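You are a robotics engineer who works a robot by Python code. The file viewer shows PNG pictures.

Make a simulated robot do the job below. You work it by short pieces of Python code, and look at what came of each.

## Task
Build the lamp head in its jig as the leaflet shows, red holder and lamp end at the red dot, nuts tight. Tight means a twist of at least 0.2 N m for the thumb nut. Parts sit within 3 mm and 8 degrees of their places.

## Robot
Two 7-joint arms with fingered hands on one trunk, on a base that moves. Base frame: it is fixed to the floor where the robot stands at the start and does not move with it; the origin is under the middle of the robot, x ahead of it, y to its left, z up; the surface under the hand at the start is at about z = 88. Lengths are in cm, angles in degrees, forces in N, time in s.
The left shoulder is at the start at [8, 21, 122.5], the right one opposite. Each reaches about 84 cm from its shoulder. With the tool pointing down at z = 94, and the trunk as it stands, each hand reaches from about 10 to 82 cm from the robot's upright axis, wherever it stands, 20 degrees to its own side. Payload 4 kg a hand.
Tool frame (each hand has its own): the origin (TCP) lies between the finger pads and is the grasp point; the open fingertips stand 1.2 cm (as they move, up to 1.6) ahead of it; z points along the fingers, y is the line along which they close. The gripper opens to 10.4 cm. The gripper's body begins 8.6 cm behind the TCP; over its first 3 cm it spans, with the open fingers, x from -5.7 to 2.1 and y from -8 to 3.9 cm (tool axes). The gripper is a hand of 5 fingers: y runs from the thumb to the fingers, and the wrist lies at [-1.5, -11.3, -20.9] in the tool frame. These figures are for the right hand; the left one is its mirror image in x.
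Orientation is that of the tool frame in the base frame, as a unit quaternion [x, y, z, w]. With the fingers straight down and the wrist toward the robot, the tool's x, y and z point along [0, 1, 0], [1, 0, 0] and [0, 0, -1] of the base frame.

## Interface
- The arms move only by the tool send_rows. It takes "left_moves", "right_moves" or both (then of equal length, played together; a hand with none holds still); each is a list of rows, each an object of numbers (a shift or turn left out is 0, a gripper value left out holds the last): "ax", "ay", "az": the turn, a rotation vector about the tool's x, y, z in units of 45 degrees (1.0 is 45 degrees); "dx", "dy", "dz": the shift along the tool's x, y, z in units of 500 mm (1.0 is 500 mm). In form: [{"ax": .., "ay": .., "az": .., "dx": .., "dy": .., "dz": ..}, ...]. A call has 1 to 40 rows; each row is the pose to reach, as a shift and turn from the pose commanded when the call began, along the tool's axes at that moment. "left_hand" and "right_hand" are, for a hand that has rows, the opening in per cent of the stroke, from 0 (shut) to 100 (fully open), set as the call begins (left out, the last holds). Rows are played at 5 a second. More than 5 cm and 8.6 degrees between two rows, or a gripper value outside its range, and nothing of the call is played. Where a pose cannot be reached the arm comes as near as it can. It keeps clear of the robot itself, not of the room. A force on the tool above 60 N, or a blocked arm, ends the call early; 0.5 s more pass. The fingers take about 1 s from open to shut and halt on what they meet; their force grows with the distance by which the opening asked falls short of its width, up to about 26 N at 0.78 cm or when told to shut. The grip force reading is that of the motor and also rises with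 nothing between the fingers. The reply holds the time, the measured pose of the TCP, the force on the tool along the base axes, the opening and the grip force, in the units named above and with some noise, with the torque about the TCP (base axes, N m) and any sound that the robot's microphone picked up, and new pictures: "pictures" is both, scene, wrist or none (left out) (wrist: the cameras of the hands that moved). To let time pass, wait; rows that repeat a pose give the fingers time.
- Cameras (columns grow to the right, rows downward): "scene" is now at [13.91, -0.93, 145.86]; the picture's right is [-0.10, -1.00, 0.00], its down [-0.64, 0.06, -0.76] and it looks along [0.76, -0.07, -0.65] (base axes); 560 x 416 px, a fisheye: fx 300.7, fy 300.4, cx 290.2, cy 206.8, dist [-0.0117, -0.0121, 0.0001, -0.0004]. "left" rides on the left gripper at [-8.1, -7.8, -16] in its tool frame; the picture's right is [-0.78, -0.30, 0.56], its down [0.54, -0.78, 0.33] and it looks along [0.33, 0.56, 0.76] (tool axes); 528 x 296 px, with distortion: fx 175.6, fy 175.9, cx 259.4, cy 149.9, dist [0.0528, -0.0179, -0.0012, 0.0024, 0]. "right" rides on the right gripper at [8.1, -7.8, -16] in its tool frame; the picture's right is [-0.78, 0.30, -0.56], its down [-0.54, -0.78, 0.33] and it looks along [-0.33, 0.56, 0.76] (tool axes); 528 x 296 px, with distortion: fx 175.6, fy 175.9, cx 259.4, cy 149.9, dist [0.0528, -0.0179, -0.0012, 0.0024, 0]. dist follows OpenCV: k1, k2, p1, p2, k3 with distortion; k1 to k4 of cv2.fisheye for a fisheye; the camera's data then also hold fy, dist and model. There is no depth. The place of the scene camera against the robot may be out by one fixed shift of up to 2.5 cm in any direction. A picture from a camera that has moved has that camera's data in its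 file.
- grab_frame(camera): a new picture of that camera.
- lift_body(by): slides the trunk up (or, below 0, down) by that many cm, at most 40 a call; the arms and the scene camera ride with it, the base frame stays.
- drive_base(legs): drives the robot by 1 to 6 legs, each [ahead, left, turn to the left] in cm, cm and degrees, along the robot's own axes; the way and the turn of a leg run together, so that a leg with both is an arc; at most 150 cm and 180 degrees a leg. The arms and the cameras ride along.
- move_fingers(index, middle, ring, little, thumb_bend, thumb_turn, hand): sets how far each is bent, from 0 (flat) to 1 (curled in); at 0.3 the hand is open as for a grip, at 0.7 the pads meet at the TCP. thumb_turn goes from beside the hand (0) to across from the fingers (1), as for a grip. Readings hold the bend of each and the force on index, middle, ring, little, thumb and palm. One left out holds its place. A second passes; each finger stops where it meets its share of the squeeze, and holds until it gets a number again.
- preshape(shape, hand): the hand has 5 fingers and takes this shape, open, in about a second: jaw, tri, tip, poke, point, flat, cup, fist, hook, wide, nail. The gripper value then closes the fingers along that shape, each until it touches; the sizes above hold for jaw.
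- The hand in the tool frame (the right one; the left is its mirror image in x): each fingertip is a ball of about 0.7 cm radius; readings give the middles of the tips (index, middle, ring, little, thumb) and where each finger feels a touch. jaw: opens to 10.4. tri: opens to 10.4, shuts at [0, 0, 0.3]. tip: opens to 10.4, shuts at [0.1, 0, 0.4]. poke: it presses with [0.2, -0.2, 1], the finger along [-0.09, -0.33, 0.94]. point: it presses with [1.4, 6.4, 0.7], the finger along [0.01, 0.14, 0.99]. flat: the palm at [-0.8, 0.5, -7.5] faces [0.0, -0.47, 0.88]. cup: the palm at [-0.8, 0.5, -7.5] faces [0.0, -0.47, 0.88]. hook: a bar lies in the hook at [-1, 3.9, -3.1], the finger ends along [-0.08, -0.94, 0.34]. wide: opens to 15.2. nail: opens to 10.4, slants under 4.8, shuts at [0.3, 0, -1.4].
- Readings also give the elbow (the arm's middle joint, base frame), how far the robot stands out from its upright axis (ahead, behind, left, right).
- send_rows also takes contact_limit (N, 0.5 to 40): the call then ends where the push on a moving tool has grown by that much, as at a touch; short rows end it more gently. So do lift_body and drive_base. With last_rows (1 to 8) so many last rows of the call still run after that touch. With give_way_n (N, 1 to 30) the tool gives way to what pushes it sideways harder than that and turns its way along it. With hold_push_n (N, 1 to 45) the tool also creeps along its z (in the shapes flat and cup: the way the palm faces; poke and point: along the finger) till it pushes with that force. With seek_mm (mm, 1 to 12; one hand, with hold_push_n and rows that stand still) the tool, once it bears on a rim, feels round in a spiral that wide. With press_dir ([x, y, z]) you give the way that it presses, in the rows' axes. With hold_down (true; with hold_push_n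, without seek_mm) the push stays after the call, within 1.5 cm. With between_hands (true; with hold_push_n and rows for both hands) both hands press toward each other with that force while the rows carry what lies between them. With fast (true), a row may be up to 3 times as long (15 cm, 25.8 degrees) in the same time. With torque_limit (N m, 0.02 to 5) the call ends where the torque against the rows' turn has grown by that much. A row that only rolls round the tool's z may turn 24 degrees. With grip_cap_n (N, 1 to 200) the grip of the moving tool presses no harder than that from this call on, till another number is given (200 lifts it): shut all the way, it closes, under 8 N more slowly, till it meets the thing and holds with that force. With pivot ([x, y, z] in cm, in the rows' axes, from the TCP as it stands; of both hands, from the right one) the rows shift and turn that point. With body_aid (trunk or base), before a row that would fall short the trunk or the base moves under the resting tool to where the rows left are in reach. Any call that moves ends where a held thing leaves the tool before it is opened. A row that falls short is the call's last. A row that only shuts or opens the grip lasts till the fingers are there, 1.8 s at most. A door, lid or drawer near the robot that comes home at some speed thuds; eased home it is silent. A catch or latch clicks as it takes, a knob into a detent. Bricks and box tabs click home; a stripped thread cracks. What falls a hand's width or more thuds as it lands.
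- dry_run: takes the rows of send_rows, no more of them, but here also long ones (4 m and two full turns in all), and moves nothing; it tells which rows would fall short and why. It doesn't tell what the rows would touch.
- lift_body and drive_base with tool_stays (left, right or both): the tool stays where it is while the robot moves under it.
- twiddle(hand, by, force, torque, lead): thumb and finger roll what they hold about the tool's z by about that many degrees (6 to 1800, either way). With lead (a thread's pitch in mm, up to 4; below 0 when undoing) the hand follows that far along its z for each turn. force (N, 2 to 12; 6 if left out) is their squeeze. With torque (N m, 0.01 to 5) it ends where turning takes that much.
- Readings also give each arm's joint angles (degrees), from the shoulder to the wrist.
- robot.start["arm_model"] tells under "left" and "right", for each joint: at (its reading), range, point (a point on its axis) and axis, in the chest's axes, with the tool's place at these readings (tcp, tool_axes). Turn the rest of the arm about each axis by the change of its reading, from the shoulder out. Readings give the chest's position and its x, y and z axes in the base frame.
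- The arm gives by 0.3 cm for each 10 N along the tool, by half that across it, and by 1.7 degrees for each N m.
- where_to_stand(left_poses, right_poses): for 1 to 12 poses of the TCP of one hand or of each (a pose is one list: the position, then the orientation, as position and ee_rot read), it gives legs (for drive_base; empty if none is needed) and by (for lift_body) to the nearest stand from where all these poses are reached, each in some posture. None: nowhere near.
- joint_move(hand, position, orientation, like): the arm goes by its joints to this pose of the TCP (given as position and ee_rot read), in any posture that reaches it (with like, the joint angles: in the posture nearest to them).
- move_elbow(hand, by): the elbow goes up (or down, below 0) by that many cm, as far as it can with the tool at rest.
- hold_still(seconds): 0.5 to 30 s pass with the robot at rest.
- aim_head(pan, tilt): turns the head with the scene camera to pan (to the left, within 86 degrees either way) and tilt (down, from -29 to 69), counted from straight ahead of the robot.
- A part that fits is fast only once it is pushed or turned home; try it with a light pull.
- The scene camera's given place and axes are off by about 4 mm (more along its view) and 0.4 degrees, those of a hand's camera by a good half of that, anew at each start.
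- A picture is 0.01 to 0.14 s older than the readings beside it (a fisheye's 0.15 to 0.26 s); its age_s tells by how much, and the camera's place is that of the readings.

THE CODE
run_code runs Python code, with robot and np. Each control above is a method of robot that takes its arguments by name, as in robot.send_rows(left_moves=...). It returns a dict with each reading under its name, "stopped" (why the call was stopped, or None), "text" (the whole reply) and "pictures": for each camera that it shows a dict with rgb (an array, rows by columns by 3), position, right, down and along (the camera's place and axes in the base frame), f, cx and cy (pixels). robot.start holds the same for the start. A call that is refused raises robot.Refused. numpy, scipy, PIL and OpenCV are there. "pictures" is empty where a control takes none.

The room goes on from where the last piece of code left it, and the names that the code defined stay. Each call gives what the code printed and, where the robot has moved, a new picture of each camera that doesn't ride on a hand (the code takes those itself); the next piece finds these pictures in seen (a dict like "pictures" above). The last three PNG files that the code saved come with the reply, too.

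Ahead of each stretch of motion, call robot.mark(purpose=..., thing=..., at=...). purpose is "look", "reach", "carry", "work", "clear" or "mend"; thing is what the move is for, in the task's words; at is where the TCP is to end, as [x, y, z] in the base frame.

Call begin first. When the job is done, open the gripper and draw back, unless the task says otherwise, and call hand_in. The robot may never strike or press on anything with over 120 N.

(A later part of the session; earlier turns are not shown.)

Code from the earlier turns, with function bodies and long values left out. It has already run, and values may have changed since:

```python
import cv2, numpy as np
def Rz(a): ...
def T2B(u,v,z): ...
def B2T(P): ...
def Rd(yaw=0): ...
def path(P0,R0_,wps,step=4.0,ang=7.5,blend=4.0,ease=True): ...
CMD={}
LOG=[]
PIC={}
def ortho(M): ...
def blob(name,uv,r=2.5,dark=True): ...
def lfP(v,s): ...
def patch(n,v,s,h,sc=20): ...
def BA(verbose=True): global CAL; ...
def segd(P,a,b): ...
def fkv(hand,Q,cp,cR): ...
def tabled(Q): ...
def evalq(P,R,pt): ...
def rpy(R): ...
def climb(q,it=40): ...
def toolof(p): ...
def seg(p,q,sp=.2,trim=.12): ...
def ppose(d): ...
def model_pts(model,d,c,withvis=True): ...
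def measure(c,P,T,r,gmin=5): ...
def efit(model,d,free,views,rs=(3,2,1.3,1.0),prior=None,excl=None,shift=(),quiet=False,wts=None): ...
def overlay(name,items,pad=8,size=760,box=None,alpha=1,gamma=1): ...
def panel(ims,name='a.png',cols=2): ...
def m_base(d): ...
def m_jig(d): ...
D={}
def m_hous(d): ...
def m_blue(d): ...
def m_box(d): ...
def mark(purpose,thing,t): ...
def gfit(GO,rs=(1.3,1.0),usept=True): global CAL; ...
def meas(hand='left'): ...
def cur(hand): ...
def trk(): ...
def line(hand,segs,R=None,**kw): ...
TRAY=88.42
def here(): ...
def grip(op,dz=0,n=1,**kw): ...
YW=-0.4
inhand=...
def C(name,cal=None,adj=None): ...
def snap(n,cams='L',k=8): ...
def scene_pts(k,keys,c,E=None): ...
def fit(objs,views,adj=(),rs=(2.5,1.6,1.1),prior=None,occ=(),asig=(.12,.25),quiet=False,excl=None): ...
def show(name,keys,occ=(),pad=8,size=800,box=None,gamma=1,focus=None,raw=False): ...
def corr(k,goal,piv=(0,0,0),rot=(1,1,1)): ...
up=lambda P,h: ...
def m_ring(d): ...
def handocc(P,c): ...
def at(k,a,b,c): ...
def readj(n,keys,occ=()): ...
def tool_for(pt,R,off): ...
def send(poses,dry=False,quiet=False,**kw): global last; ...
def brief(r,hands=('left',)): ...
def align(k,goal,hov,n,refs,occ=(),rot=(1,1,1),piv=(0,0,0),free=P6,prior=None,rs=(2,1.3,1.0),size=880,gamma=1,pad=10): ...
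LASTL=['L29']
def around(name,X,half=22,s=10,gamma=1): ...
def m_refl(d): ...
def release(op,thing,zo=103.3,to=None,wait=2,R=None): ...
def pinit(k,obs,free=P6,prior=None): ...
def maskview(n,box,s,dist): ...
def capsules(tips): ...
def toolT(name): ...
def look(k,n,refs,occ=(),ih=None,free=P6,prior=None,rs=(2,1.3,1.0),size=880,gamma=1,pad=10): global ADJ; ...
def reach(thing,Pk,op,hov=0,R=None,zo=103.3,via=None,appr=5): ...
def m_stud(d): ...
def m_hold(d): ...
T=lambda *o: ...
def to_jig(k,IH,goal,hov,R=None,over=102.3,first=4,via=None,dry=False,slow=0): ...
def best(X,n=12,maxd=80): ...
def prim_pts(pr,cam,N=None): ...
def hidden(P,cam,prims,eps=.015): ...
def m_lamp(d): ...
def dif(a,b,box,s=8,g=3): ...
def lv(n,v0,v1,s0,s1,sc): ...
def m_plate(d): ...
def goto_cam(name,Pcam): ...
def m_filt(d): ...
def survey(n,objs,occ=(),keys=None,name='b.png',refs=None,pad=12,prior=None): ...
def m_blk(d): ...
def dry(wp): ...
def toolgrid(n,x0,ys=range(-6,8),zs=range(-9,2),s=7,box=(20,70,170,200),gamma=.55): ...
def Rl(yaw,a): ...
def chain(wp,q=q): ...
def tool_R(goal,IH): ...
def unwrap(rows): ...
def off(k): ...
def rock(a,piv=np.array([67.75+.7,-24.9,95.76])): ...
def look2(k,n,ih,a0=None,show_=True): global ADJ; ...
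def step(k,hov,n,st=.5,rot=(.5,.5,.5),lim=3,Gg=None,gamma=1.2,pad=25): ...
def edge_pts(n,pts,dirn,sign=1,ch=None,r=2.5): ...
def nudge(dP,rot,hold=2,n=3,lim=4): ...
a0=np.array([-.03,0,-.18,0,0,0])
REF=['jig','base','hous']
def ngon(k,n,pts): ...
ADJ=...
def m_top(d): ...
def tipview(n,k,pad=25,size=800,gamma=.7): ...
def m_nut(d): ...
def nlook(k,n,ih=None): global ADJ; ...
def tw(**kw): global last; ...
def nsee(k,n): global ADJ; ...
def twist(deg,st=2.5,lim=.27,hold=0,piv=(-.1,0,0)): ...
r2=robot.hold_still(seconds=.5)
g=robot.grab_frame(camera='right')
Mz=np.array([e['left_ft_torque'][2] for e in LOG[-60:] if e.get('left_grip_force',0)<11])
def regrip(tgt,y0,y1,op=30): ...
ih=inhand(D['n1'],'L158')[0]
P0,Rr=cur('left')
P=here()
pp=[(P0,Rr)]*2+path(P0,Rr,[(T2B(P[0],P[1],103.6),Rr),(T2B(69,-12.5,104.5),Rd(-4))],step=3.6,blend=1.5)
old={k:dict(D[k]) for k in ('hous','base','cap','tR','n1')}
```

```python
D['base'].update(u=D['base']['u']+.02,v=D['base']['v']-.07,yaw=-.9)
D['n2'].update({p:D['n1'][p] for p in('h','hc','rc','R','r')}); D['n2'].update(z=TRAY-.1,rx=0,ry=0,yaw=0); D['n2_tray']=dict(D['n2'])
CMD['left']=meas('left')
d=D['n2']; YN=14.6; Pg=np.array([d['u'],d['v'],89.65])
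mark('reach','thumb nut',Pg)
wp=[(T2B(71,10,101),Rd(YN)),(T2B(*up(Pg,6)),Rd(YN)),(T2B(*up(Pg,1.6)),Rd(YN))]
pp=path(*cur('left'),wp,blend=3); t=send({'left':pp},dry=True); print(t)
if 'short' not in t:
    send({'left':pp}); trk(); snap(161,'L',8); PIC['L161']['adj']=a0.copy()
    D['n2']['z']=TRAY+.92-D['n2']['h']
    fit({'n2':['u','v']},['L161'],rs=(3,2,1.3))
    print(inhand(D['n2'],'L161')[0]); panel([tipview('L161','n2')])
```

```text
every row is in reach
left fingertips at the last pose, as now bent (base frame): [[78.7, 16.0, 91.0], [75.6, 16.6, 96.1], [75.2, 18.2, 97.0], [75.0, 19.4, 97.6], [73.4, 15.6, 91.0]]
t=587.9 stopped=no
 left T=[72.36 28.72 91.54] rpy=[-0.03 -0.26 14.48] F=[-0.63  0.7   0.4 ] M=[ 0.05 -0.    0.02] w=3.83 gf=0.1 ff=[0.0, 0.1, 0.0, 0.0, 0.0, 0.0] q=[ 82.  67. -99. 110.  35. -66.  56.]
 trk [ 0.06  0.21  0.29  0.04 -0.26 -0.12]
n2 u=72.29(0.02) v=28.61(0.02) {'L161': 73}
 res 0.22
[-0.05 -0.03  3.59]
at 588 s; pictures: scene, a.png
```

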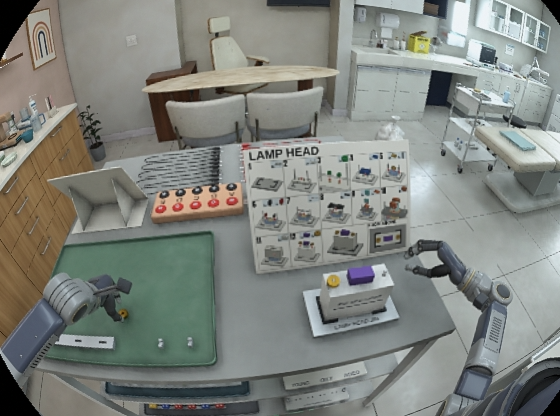

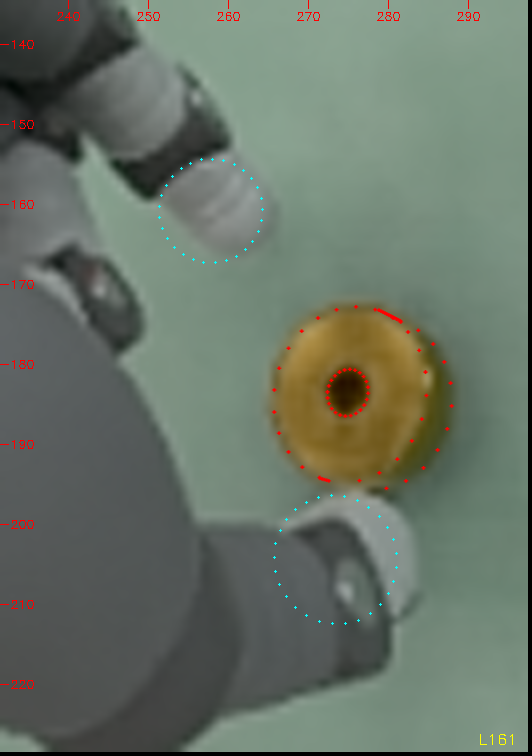

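```python
P=here(); Pg=np.array([P[0]-.08,P[1]-.03,89.52])
r=line('left',[(up(Pg,.55),.6),(Pg,.14)],contact_limit=2)
Pm=B2T(meas('left')[0]); snap(162,'L',8); PIC['L162']['adj']=a0.copy(); fit({'n2':['u','v']},['L162'],rs=(3,2,1.3)); ih=inhand(D['n2'],'L162')[0]; print(ih)
if abs(ih[0]+.05)<.12 and abs(ih[1])<.3 and Pm[2]<89.88:
    grip(10,dz=.05 if r['stopped'] else 0,n=5,grip_cap_n=6)
    snap(163,'L',8); PIC['L163']['adj']=a0.copy(); LASTL[0]='L163'; fit({'n2':['u','v']},['L163'],rs=(3,2,1.3)); print(inhand(D['n2'],'L163')[0]); panel([tipview('L163','n2')])
else: panel([tipview('L162','n2')])
```

```text
t=589.5 stopped=no
 left T=[72.35 28.59 89.74] rpy=[-0.08 -0.24 14.5 ] F=[-0.28 -0.15 -0.2 ] M=[-0.    0.02  0.03] w=3.83 gf=0.1 ff=[0.0, 0.1, 0.1, 0.0, 0.1, 0.0] q=[  83.   66. -102.  109.   33.  -64.   57.]
 trk [ 0.13  0.11  0.22 -0.01 -0.25 -0.1 ]
n2 u=72.33(0.01) v=28.54(0.01) {'L162': 79}
 res 0.18
[-0.01  0.05  1.79]
t=591.2 stopped=no
 left T=[72.35 28.6  89.68] rpy=[-0.08 -0.23 14.49] F=[-0.53  0.11 -0.3 ] M=[ 0.01  0.01 -0.01] w=1.71 gf=6.2 ff=[5.8, 0.0, 0.0, 0.1, 5.7, 0.0] q=[  83.   66. -102.  109.   32.  -64.   56.]
 left_mean force: [0.02, -0.09, 0.26] | left_touch: [[-0.08, 1.09, 0.45], -, -, -, [-0.03, -1.38, 0.24]]
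 tips [[-0.12, 1.71, 0.34], [0.84, -0.32, -5.69], [2.43, -0.57, -6.43], [3.66, -0.63, -6.94], [-0.03, -1.88, 0.19]]
n2 u=72.32(0.02) v=28.46(0.02) {'L163': 61}
 res 0.2
[-0.09  0.01  1.74]
at 591 s; pictures: scene, a.png
```

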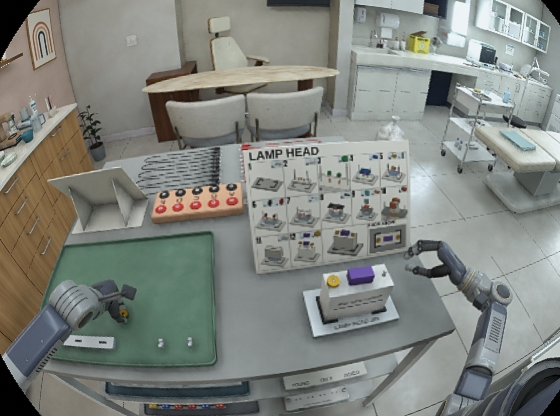

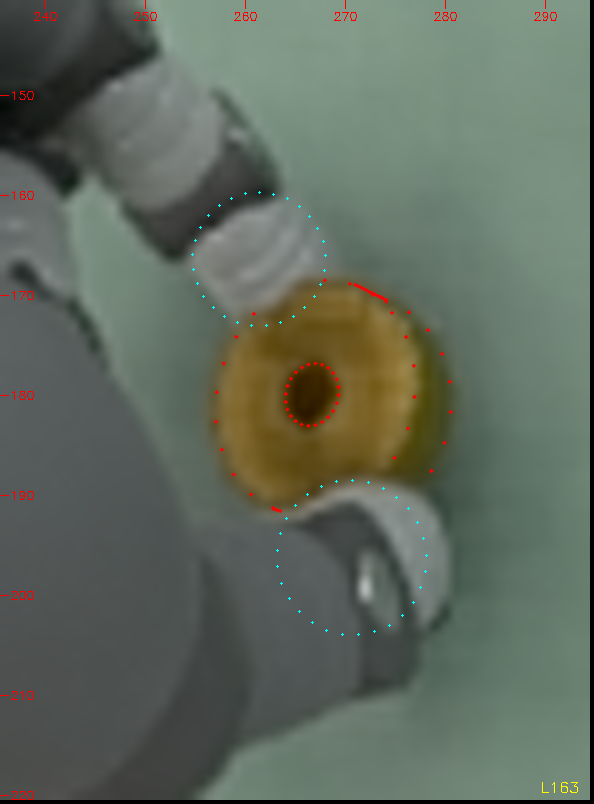

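```python
IH=(np.array([-.2,0,1.46]),inhand(D['n2'],'L163')[1]); ST='tR'; OCC=['cap','tR','n1']
G=dict(u=D['tR']['u'],v=D['tR']['v'],z=100.93,yaw=0); goal=np.array([G['u'],G['v'],G['z']])
CMD['left']=meas('left')
Ph=tool_for(up(goal,.55),Rd(YW),IH[0]); P=here(); Rc=cur('left')[1]
mark('carry','thumb nut',up(Ph,-1.6))
pre=[(T2B(*up(P,h)),Rc) for h in(.3,.8,1.6)]
wp=[(T2B(*up(P,4.5)),Rc),(T2B(70,-2,105.2),Rd(YW)),(T2B(Ph[0],Ph[1]-.3,105.4),Rd(YW)),(T2B(*up(Ph,1.0)),Rd(YW))]
pp=pre+path(*pre[-1],wp,step=3.5,blend=1.5)[:-1]+[(T2B(*up(Ph,h)),Rd(YW)) for h in(.6,.2,0)]
print(len(pp),[B2T(p[0]).round(1).tolist() for p in pp[-9:]])
t=send({'left':pp},dry=True); print(t)
if 'short' not in t:
    send({'left':pp}); trk(); nlook('n2',164,IH)
```

```text
26 [[68.9, -15.6, 105.3], [68.7, -19.0, 105.3], [68.4, -22.4, 105.3], [68.1, -25.8, 105.4], [67.9, -29.1, 105.4], [67.8, -30.4, 104.7], [67.8, -30.3, 103.5], [67.8, -30.3, 103.1], [67.8, -30.3, 102.9]]
every row is in reach
left fingertips at the last pose, as now bent (base frame): [[63.1, -41.9, 102.3], [61.4, -40.7, 108.4], [61.4, -38.9, 109.1], [61.6, -37.8, 109.6], [59.7, -41.2, 102.4]]
t=597.3 stopped=no
 left T=[ 67.61 -30.15 102.82] rpy=[ 0.31  0.27 -0.27] F=[ 0.32 -0.66 -0.5 ] M=[0.03 0.02 0.  ] w=1.88 gf=6.1 ff=[5.7, 0.0, 0.0, 0.0, 5.7, 0.0] q=[-34.  86. -79.  52.  43. -94.  86.]
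 left_touch: [[-0.08, 1.04, 0.48], -, -, -, [-0.01, -1.32, 0.37]]
 trk [-0.16  0.1  -0.12  0.31  0.27  0.13]
 pred [ 67.68 -30.39 101.57   0.     0.     0.  ]
n2 u=67.61(0.02) v=-30.45(0.02) z=101.62(0.02) rx=-1.28(0.95) ry=1.05(1.01) {'L164': 65, 'R164': 66}
 res 0.22
 off [-0.16  0.01  0.69 -1.28  1.05  0.  ]
at 597 s; pictures: scene, a.png
```

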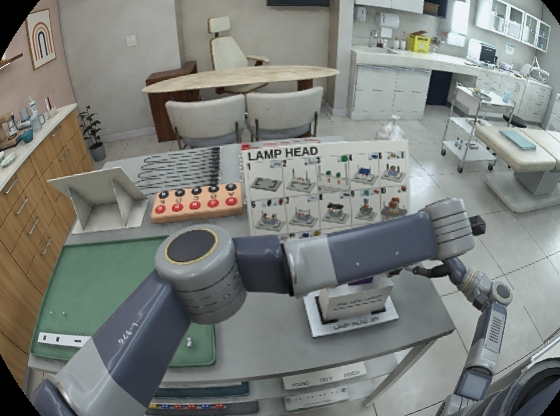

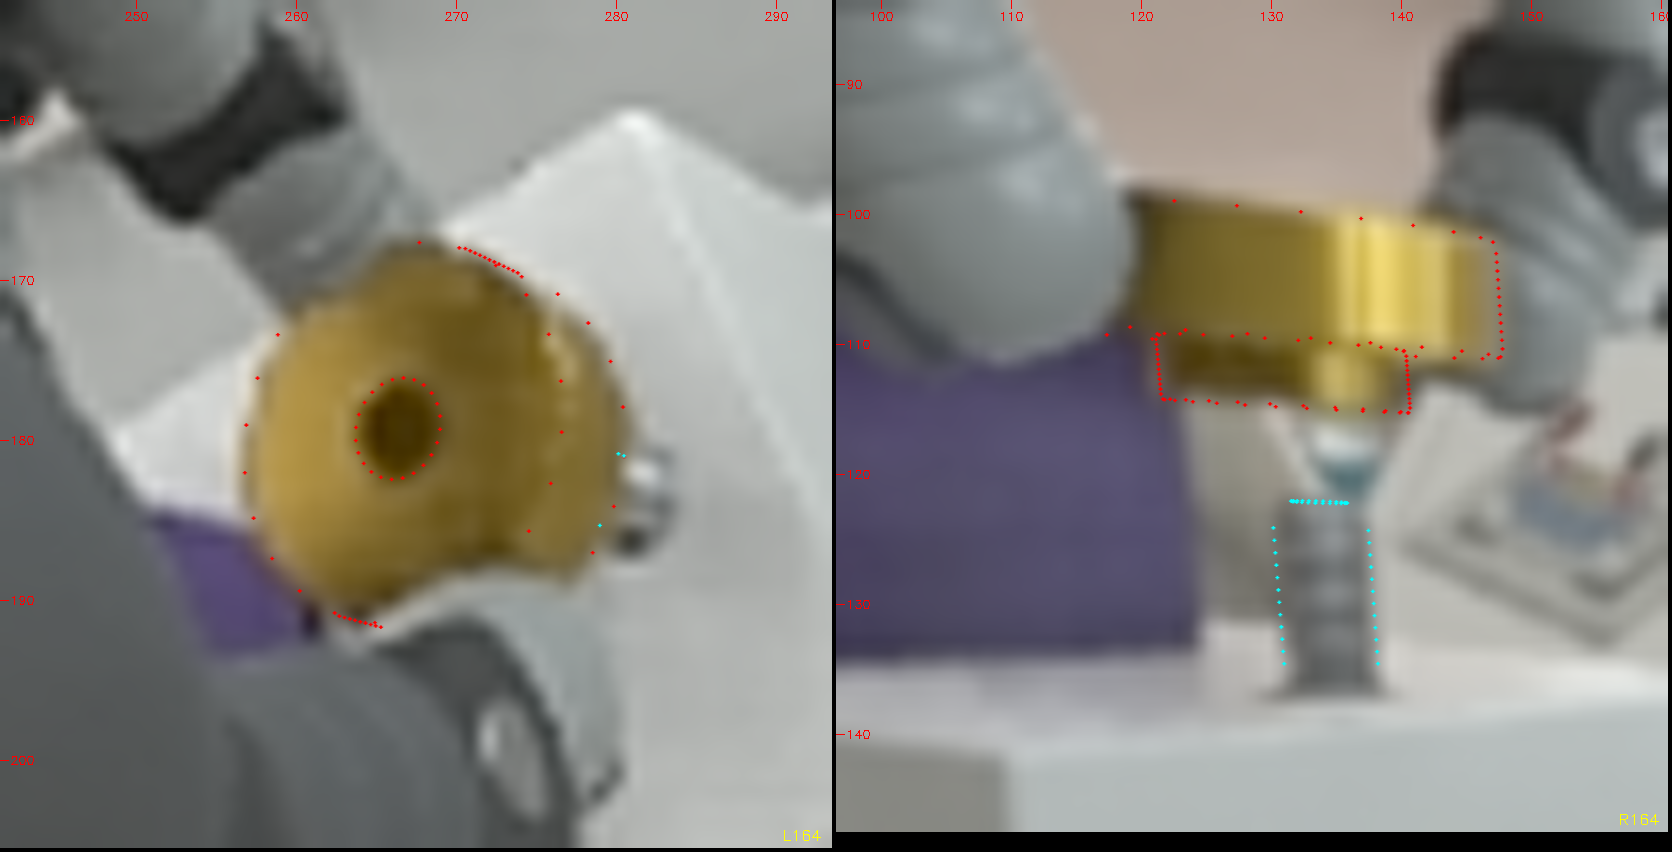

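```python
ih=inhand(D['n2'],'L164'); e=np.array([G['u']+.02-D['n2']['u'],G['v']-D['n2']['v'],0]); P=here()
line('left',[(P+e*[.9,.9,0]+[0,0,-.22],.15),(P+e*[.9,.9,0]+[0,0,-.45],.12)],contact_limit=2)
nlook('n2',165,ih)
```

```text
t=598.4 stopped=no
 left T=[ 67.99 -30.28 102.3 ] rpy=[ 0.19  0.23 -0.17] F=[ 0.23 -0.16 -0.1 ] M=[ 0.01 -0.02 -0.01] w=1.88 gf=6.4 ff=[5.8, 0.0, 0.0, 0.0, 5.7, 0.1] q=[-34.  85. -80.  51.  43. -93.  86.]
 left_touch: [[-0.12, 1.16, 0.4], -, -, -, [-0.03, -1.35, 0.3]]
 trk [ 0.06 -0.02 -0.19  0.19  0.23  0.23]
 pred [ 67.82 -30.47 101.16   0.     0.     0.  ]
n2 u=67.77(0.02) v=-30.46(0.02) z=101.20(0.01) rx=-0.15(0.78) ry=2.55(0.90) {'L165': 66, 'R165': 78}
 res 0.26
 off [ 0.   -0.    0.27 -0.15  2.55  0.  ]
at 598 s; pictures: scene, a.png
```

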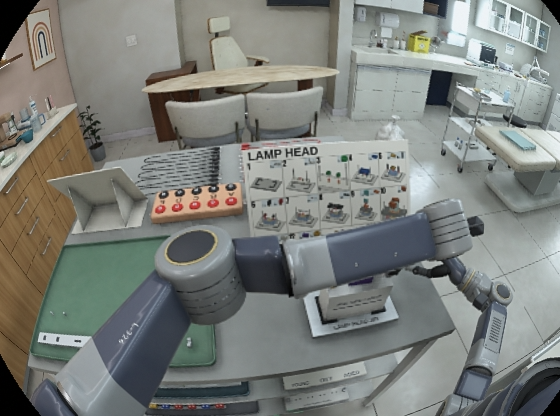

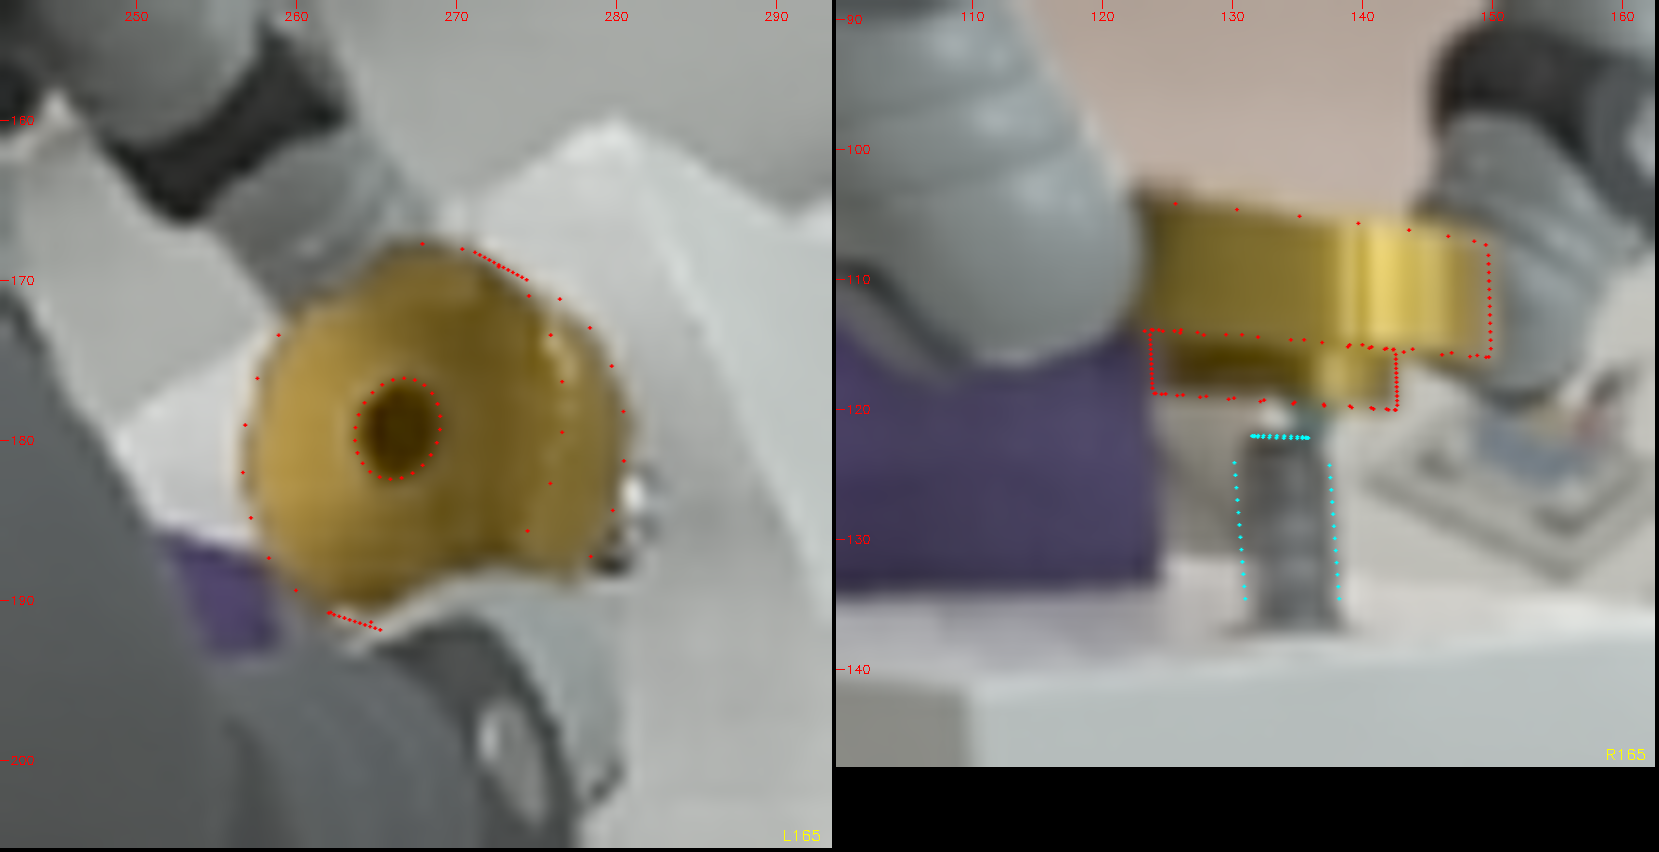

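```python
P=here(); mark('work','thumb nut',up(P,-1.6))
line('left',[(P+[0.01,0,-.6],.07),(P+[0.01,0,-1.5],.09)],contact_limit=2)
nlook('n2',166)
```

```text
t=602.6 stopped=stopped in row 18 (left hand): the force on the tool changed by as muc
 left T=[ 67.95 -30.21 101.12] rpy=[ 0.19  0.33 -0.23] F=[-1.1  -0.09  0.1 ] M=[-0.01 -0.   -0.02] w=1.89 gf=5.7 ff=[5.5, 0.1, 0.1, 0.1, 6.0, 0.0] q=[-34.  84. -80.  51.  42. -92.  86.]
 left_touch: [[-0.15, 1.07, 0.44], -, -, -, [0.0, -1.3, 0.37]]
 trk [0.01 0.05 0.   0.19 0.33 0.17]
 pred [ 67.78 -30.46  99.95   0.     0.     0.  ]
n2 u=67.75(0.02) v=-30.49(0.02) z=99.97(0.01) rx=-1.36(0.77) ry=-0.15(0.84) {'L166': 61, 'R166': 79}
 res 0.22
 off [-0.02 -0.03 -0.96 -1.36 -0.15  0.  ]
at 603 s; pictures: scene, a.png
```

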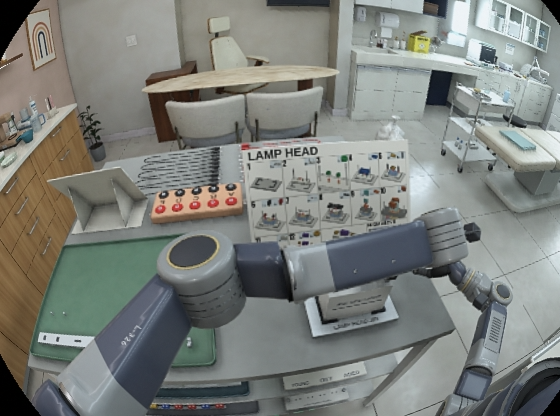

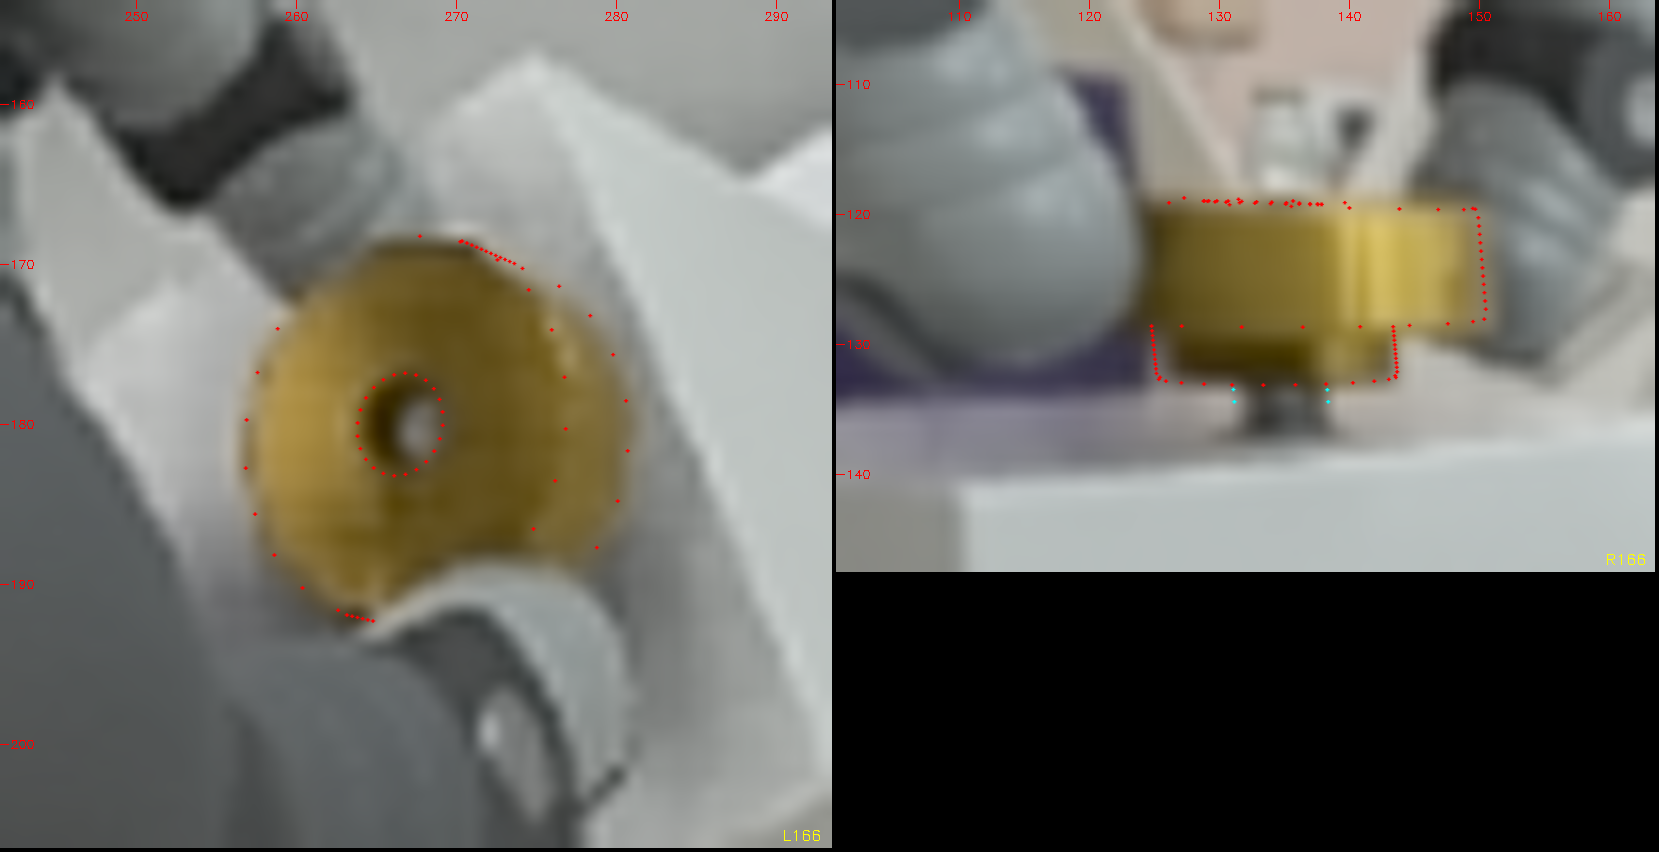

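```python
grip(17,n=1,grip_cap_n=200)
r=tw(by=1500,lead=1.0,force=8,torque=.08)
nsee('n2',167)
```

```text
t=603.3 stopped=no
 left T=[ 67.97 -30.24 101.12] rpy=[ 0.18  0.36 -0.24] F=[0.11 0.53 1.7 ] M=[-0.01  0.01  0.03] w=1.87 gf=2.9 ff=[3.1, 0.0, 0.1, 0.0, 3.0, 0.1] q=[-34.  84. -80.  51.  42. -92.  86.]
 left_mean force: [-0.06, -0.3, 0.39] | left_touch: [[-0.04, 0.98, 0.37], -, -, -, [0.03, -1.36, 0.34]]
 tips [[-0.06, 1.47, 0.33], [0.83, -0.34, -5.72], [2.49, -0.52, -6.33], [3.63, -0.64, -6.94], [0.0, -2.05, 0.33]]
{'stopped': None, 'fingers rolled': 1145.0, 'strokes': 30}
t 662.6 T [ 67.76 -30.45 100.65] F [0.3, 0.5, -0.8] M [0.05, 0.01, 0.03] w 2.64 gf 0.1 q [-33.7, 83.6, -79.8, 51.1, 41.8, -92.2, 86.3] [[-0.64, 1.93, 0.37], [0.77, -0.34, -4.91], [2.54, -0.61, -5.69], [3.7, -0.79, -6.32], [0.55, -2.2, 0.31]]
 rpy [ 0.2  0.2 -0.1]
n2 u=67.60(0.04) v=-30.73(0.03) z=100.01(0.02) rx=-4.42(1.39) ry=-3.70(1.85) {'L167': 45, 'R167': 44}
 res 0.26
 off [-0.17 -0.27 -0.92 -4.42 -3.7   0.  ]
at 663 s; pictures: scene, a.png
```

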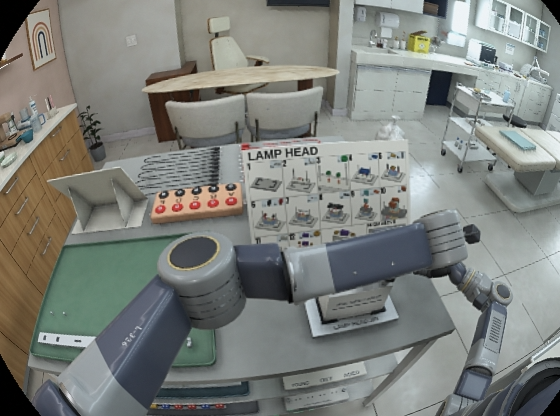

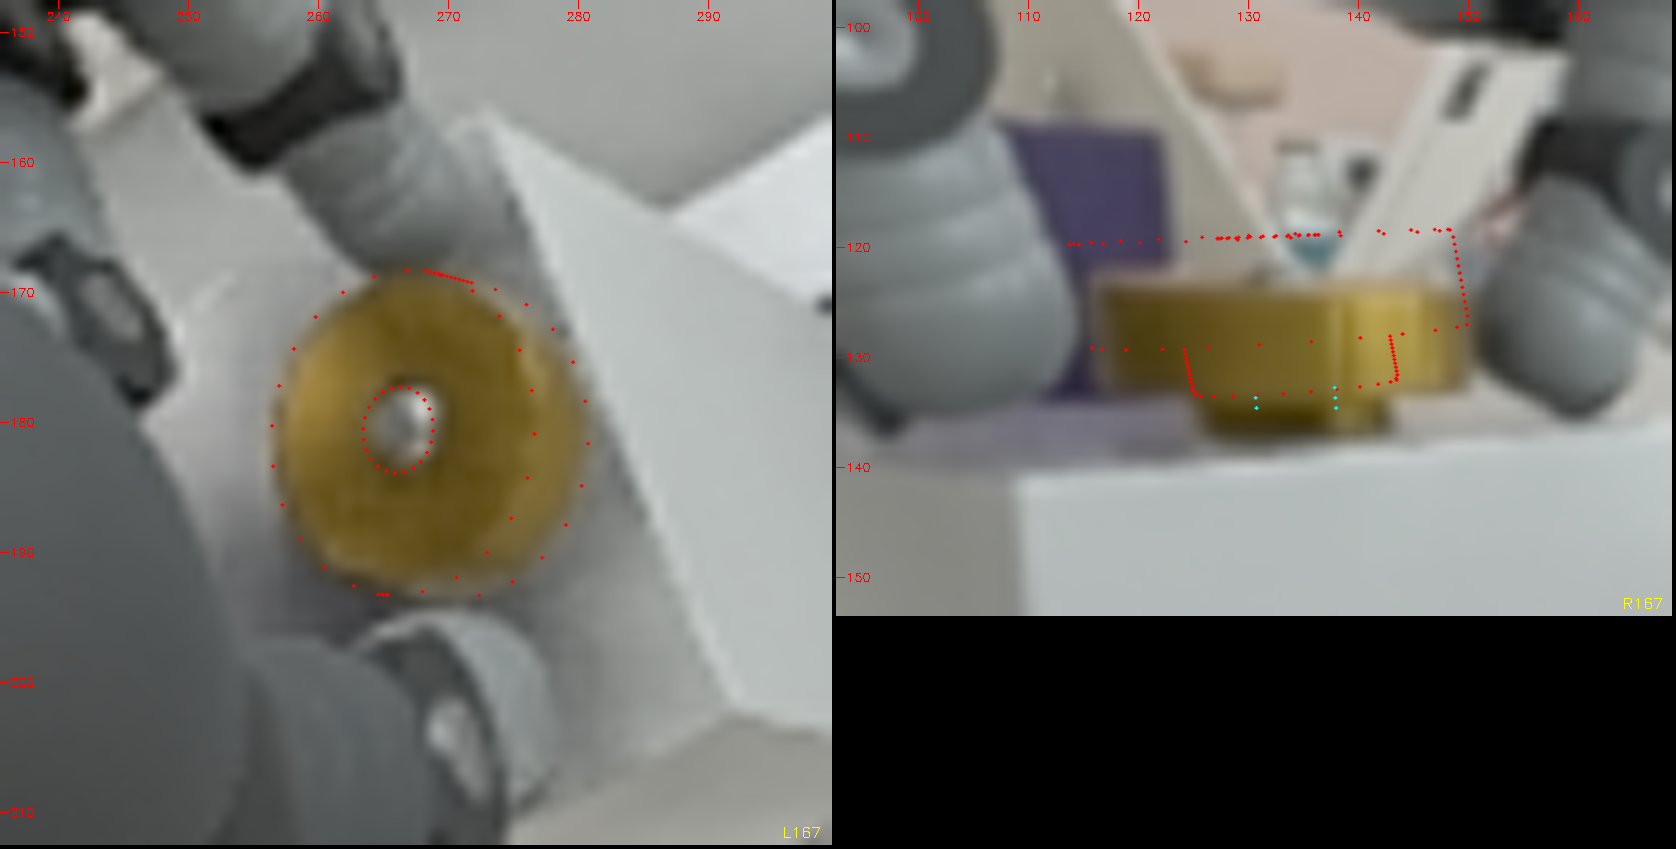

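```python
D['n2'].update(u=67.76,v=-30.48,z=99.55)
r=tw(by=420,force=8,torque=.08)
nsee('n2',168); print(inhand(D['n2'],'L168')[0])
```

```text
{'stopped': 'the twist at the wrist rose to the torque asked for', 'left_mean force': [-1.66, 0.23, 0.11], 'right_mean force': [-0.05, 0.25, 0.02], 'fingers rolled': 30.0, 'strokes': 1}
t 667.9 T [ 67.76 -30.45 100.66] F [-0.6, 0.8, 0.2] M [0.0, 0.02, 0.0] w 2.32 gf 0.0 q [-33.7, 83.6, -79.8, 51.1, 41.8, -92.2, 86.3] [[-0.57, 1.9, 0.44], [0.94, -0.28, -5.19], [2.45, -0.57, -5.92], [3.7, -0.5, -6.49], [0.56, -2.02, 0.46]]
 rpy [ 0.2  0.2 -0.1]
n2 u=67.75(0.02) v=-30.51(0.02) z=99.62(0.01) rx=-1.60(0.66) ry=1.30(0.76) {'L168': 63, 'R168': 84}
 res 0.2
 off [-0.02 -0.06 -1.31 -1.6   1.3   0.  ]
[-0.27 -0.11  1.37]
at 668 s; pictures: scene, a.png
```

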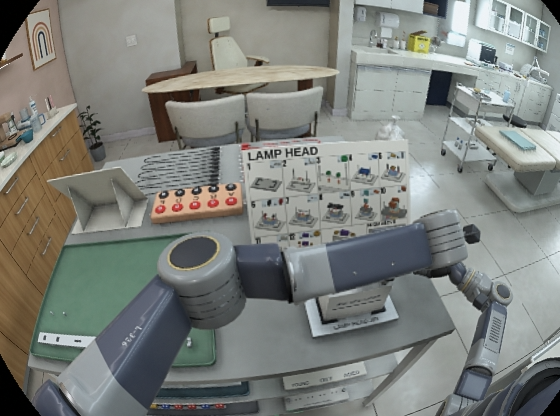

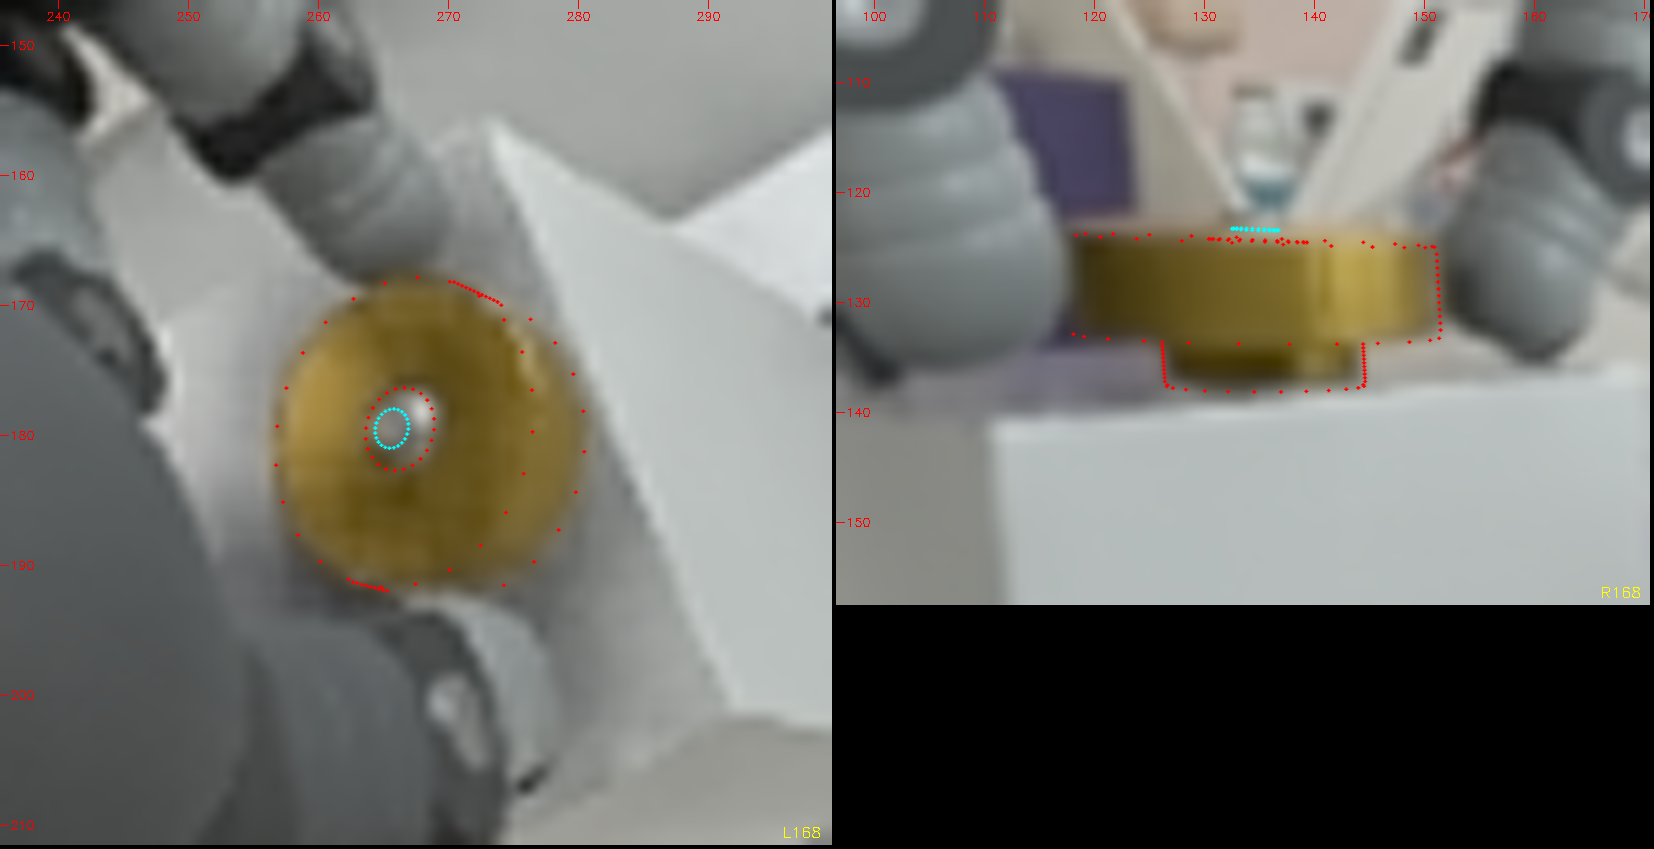

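```python
def centre(k,n):
    snap(n,'L',8); nm=f'L{n}'; PIC[nm]['adj']=ADJ['L'].copy(); fit({q:[] for q in REF},[nm],adj=[nm],occ=[k,'cap'],rs=(3,2,1.2),quiet=True)
    fit({k:['u','v']},[nm],rs=(2.5,1.5,1)); ih=inhand(D[k],nm)[0]; print(' in hand',ih); panel([tipview(nm,k)],'b.png'); return ih
D['n2'].update(rx=0,ry=0,z=99.55)
regrip(np.array([67.80,-30.66,101.0]),0,25)
ih=centre('n2',169)
if abs(ih[0]+.13)<.17 and abs(ih[1])<.2:
    r=grip(0,n=4); r=twist(48,st=3,lim=.31); print(r.get('heard'))
    nsee('n2',170)
```

```text
t=669.2 stopped=no
 left T=[ 67.81 -30.57 100.92] rpy=[ 0.21 -0.   24.98] F=[-0.84  0.16  0.3 ] M=[-0.01 -0.   -0.03] w=3.09 gf=0.0 ff=[0.0, 0.0, 0.1, 0.0, 0.0, 0.0] q=[ -48.   86.  -77.   28.   40. -100.  100.]
 trk [ 0.01  0.09 -0.08  0.19  0.09 -0.02]
n2 u=67.78(0.01) v=-30.46(0.02) {'L169': 71}
 res 0.19
 in hand [0.05 0.06 1.42]
at 669 s; pictures: scene, b.png
```

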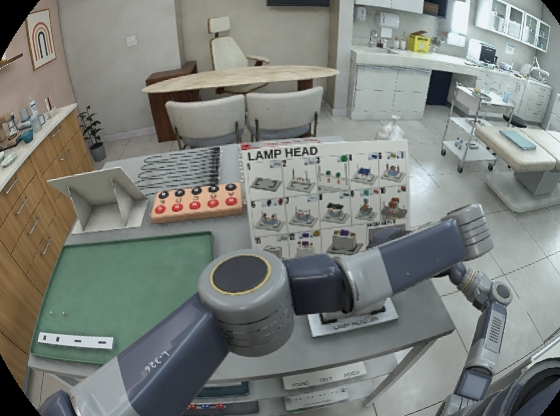

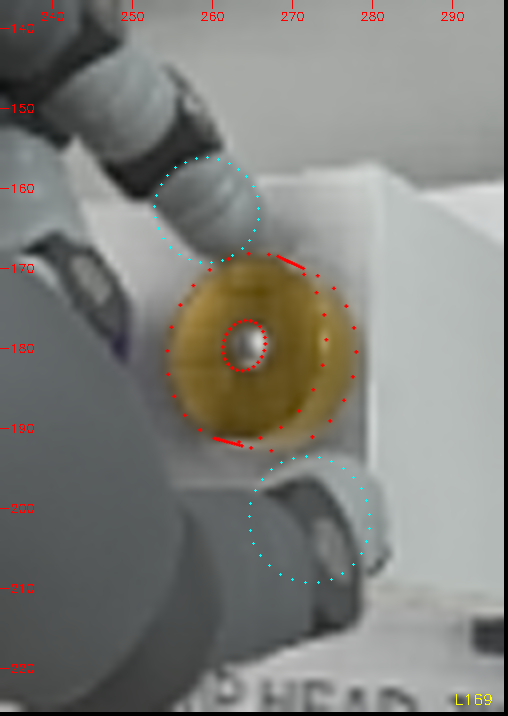

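```python
P,Rr=cur('left'); P1=P+Rr@np.array([.13,.03,0])
r=send({'left':[(P1,Rr)]*4},left_hand=0); trk()
r=twist(48,st=3,lim=.31); print(r.get('heard'))
nsee('n2',170)
```

```text
t=670.5 stopped=no
 left T=[ 67.84 -30.63 100.87] rpy=[ 0.14 -0.17 24.85] F=[ 1.98  0.85 -0.5 ] M=[ 0.03 -0.    0.03] w=1.85 gf=25.9 ff=[24.3, 0.0, 0.0, 0.1, 22.6, 0.0] q=[ -47.   86.  -77.   28.   40. -100.  100.]
 left_mean force: [1.04, 0.32, 0.36] | left_touch: [[0.02, 1.2, 0.3], -, -, -, [0.09, -1.26, 0.22]]
 trk [ 0.07 -0.1  -0.13  0.19 -0.1  -0.15]
t=676.0 stopped=no
 left T=[ 67.78 -30.54 100.92] rpy=[  0.29   0.06 -22.69] F=[-1.14 -1.01  0.3 ] M=[-0.02  0.01  0.27] w=1.73 gf=25.8 ff=[24.9, 0.0, 0.0, 0.1, 26.0, 0.1] q=[-25.  82. -80.  62.  44. -81.  69.]
 left_touch: [[-0.09, 1.29, 0.41], -, -, -, [-0.13, -1.14, 0.34]]
 trk [-0.07 -0.02 -0.08  0.29 -0.06  0.31]
None [[-0.06, 1.67, 0.36], [0.84, -0.15, -5.96], [2.51, -0.34, -6.47], [3.67, -0.5, -7.06], [-0.08, -1.59, 0.22]] [-0.02, 0.01, 0.27]
None
n2 u=67.71(0.02) v=-30.51(0.02) z=99.62(0.01) rx=-3.03(0.92) ry=-0.46(0.85) {'L170': 46, 'R170': 64}
 res 0.22
 off [-0.06 -0.06 -1.31 -3.03 -0.46  0.  ]
at 676 s; pictures: scene, a.png
```

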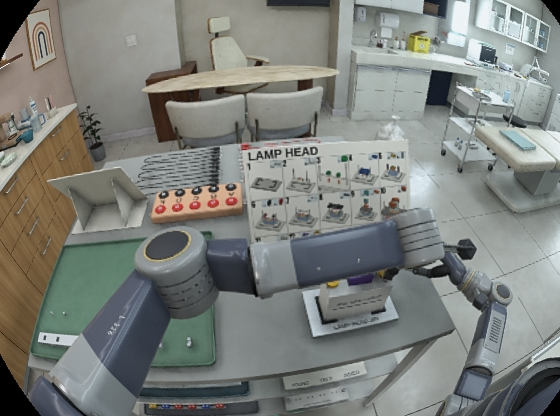

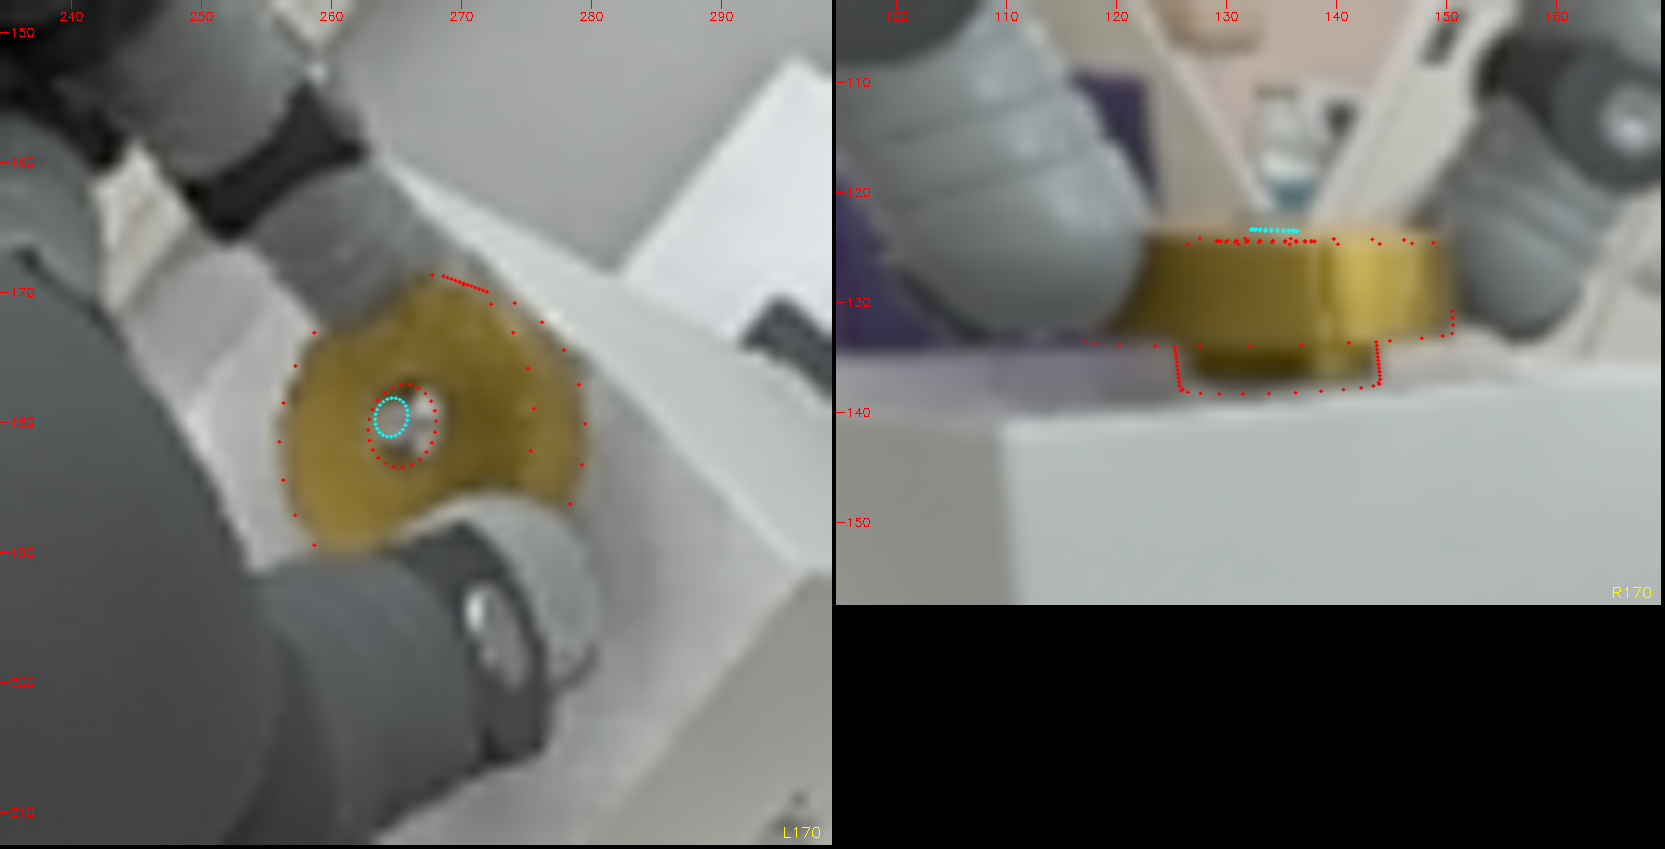

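```python
regrip(np.array([67.78,-30.56,101.0]),-23,13)
D['n2'].update(rx=0,ry=0,z=99.55); ih=centre('n2',171)
if abs(ih[0]+.1)<.25 and abs(ih[1])<.25:
    P,Rr=cur('left'); P1=P+Rr@np.array([np.clip(ih[0]+.08,-.15,.15),0,0])
    r=send({'left':[(P1,Rr)]*4},left_hand=0); trk()
    r=twist(36,st=2.5,lim=.31); print(r.get('heard'))
    print(robot.hold_still(seconds=.5)['left_ft_torque'])
    nsee('n2',172)
```

```text
t=678.3 stopped=no
 left T=[ 67.65 -30.59 100.96] rpy=[-0.09  0.11 12.6 ] F=[-0.79 -0.14 -0.4 ] M=[ 0.02 -0.01 -0.03] w=3.21 gf=0.1 ff=[0.0, 0.0, 0.0, 0.0, 0.0, 0.0] q=[-40.  84. -78.  42.  40. -97.  94.]
 trk [-0.13 -0.03 -0.04 -0.11  0.09 -0.4 ]
n2 u=67.72(0.02) v=-30.47(0.02) {'L171': 71}
 res 0.2
 in hand [0.02 0.03 1.58]
t=679.5 stopped=no
 left T=[ 67.64 -30.47 100.9 ] rpy=[-0.02 -0.11 12.83] F=[-1.16  2.03  0.  ] M=[-0.01 -0.03  0.15] w=1.65 gf=25.9 ff=[25.0, 0.1, 0.0, 0.0, 24.5, 0.1] q=[-40.  84. -78.  42.  40. -98.  94.]
 left_mean force: [-0.1, 1.39, 0.57] | left_touch: [[-0.14, 1.3, 0.4], -, -, -, [-0.1, -1.22, 0.27]]
 trk [-0.12 -0.   -0.1   0.01 -0.11 -0.17]
t=682.8 stopped=no
 left T=[ 67.45 -31.02 101.26] rpy=[ -0.42   0.02 -22.54] F=[-4.49 -8.69  3.4 ] M=[ 0.01  0.   -0.05] w=1.03 gf=0.1 ff=[0.0, 0.0, 0.1, 0.0, 0.0, 0.0] q=[-26.  82. -80.  62.  44. -81.  69.]
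 trk [-0.37 -0.56  0.26 -0.38  0.17 -0.54]
None [[-0.14, 0.48, 0.12], [0.88, -0.26, -5.78], [2.48, -0.35, -6.45], [3.69, -0.59, -6.97], [-0.34, -0.38, 0.0]] [0.01, 0.0, -0.05]
None
[-0.02, -0.01, -0.06]
n2 u=67.34(0.04) v=-30.88(0.04) z=99.67(0.04) rx=-0.20(1.65) ry=-0.89(1.81) {'L172': 13, 'R172': 27}
 res 0.11
 off [-0.43 -0.42 -1.26 -0.2  -0.89  0.  ]
at 683 s; pictures: scene, b.png, a.png
```

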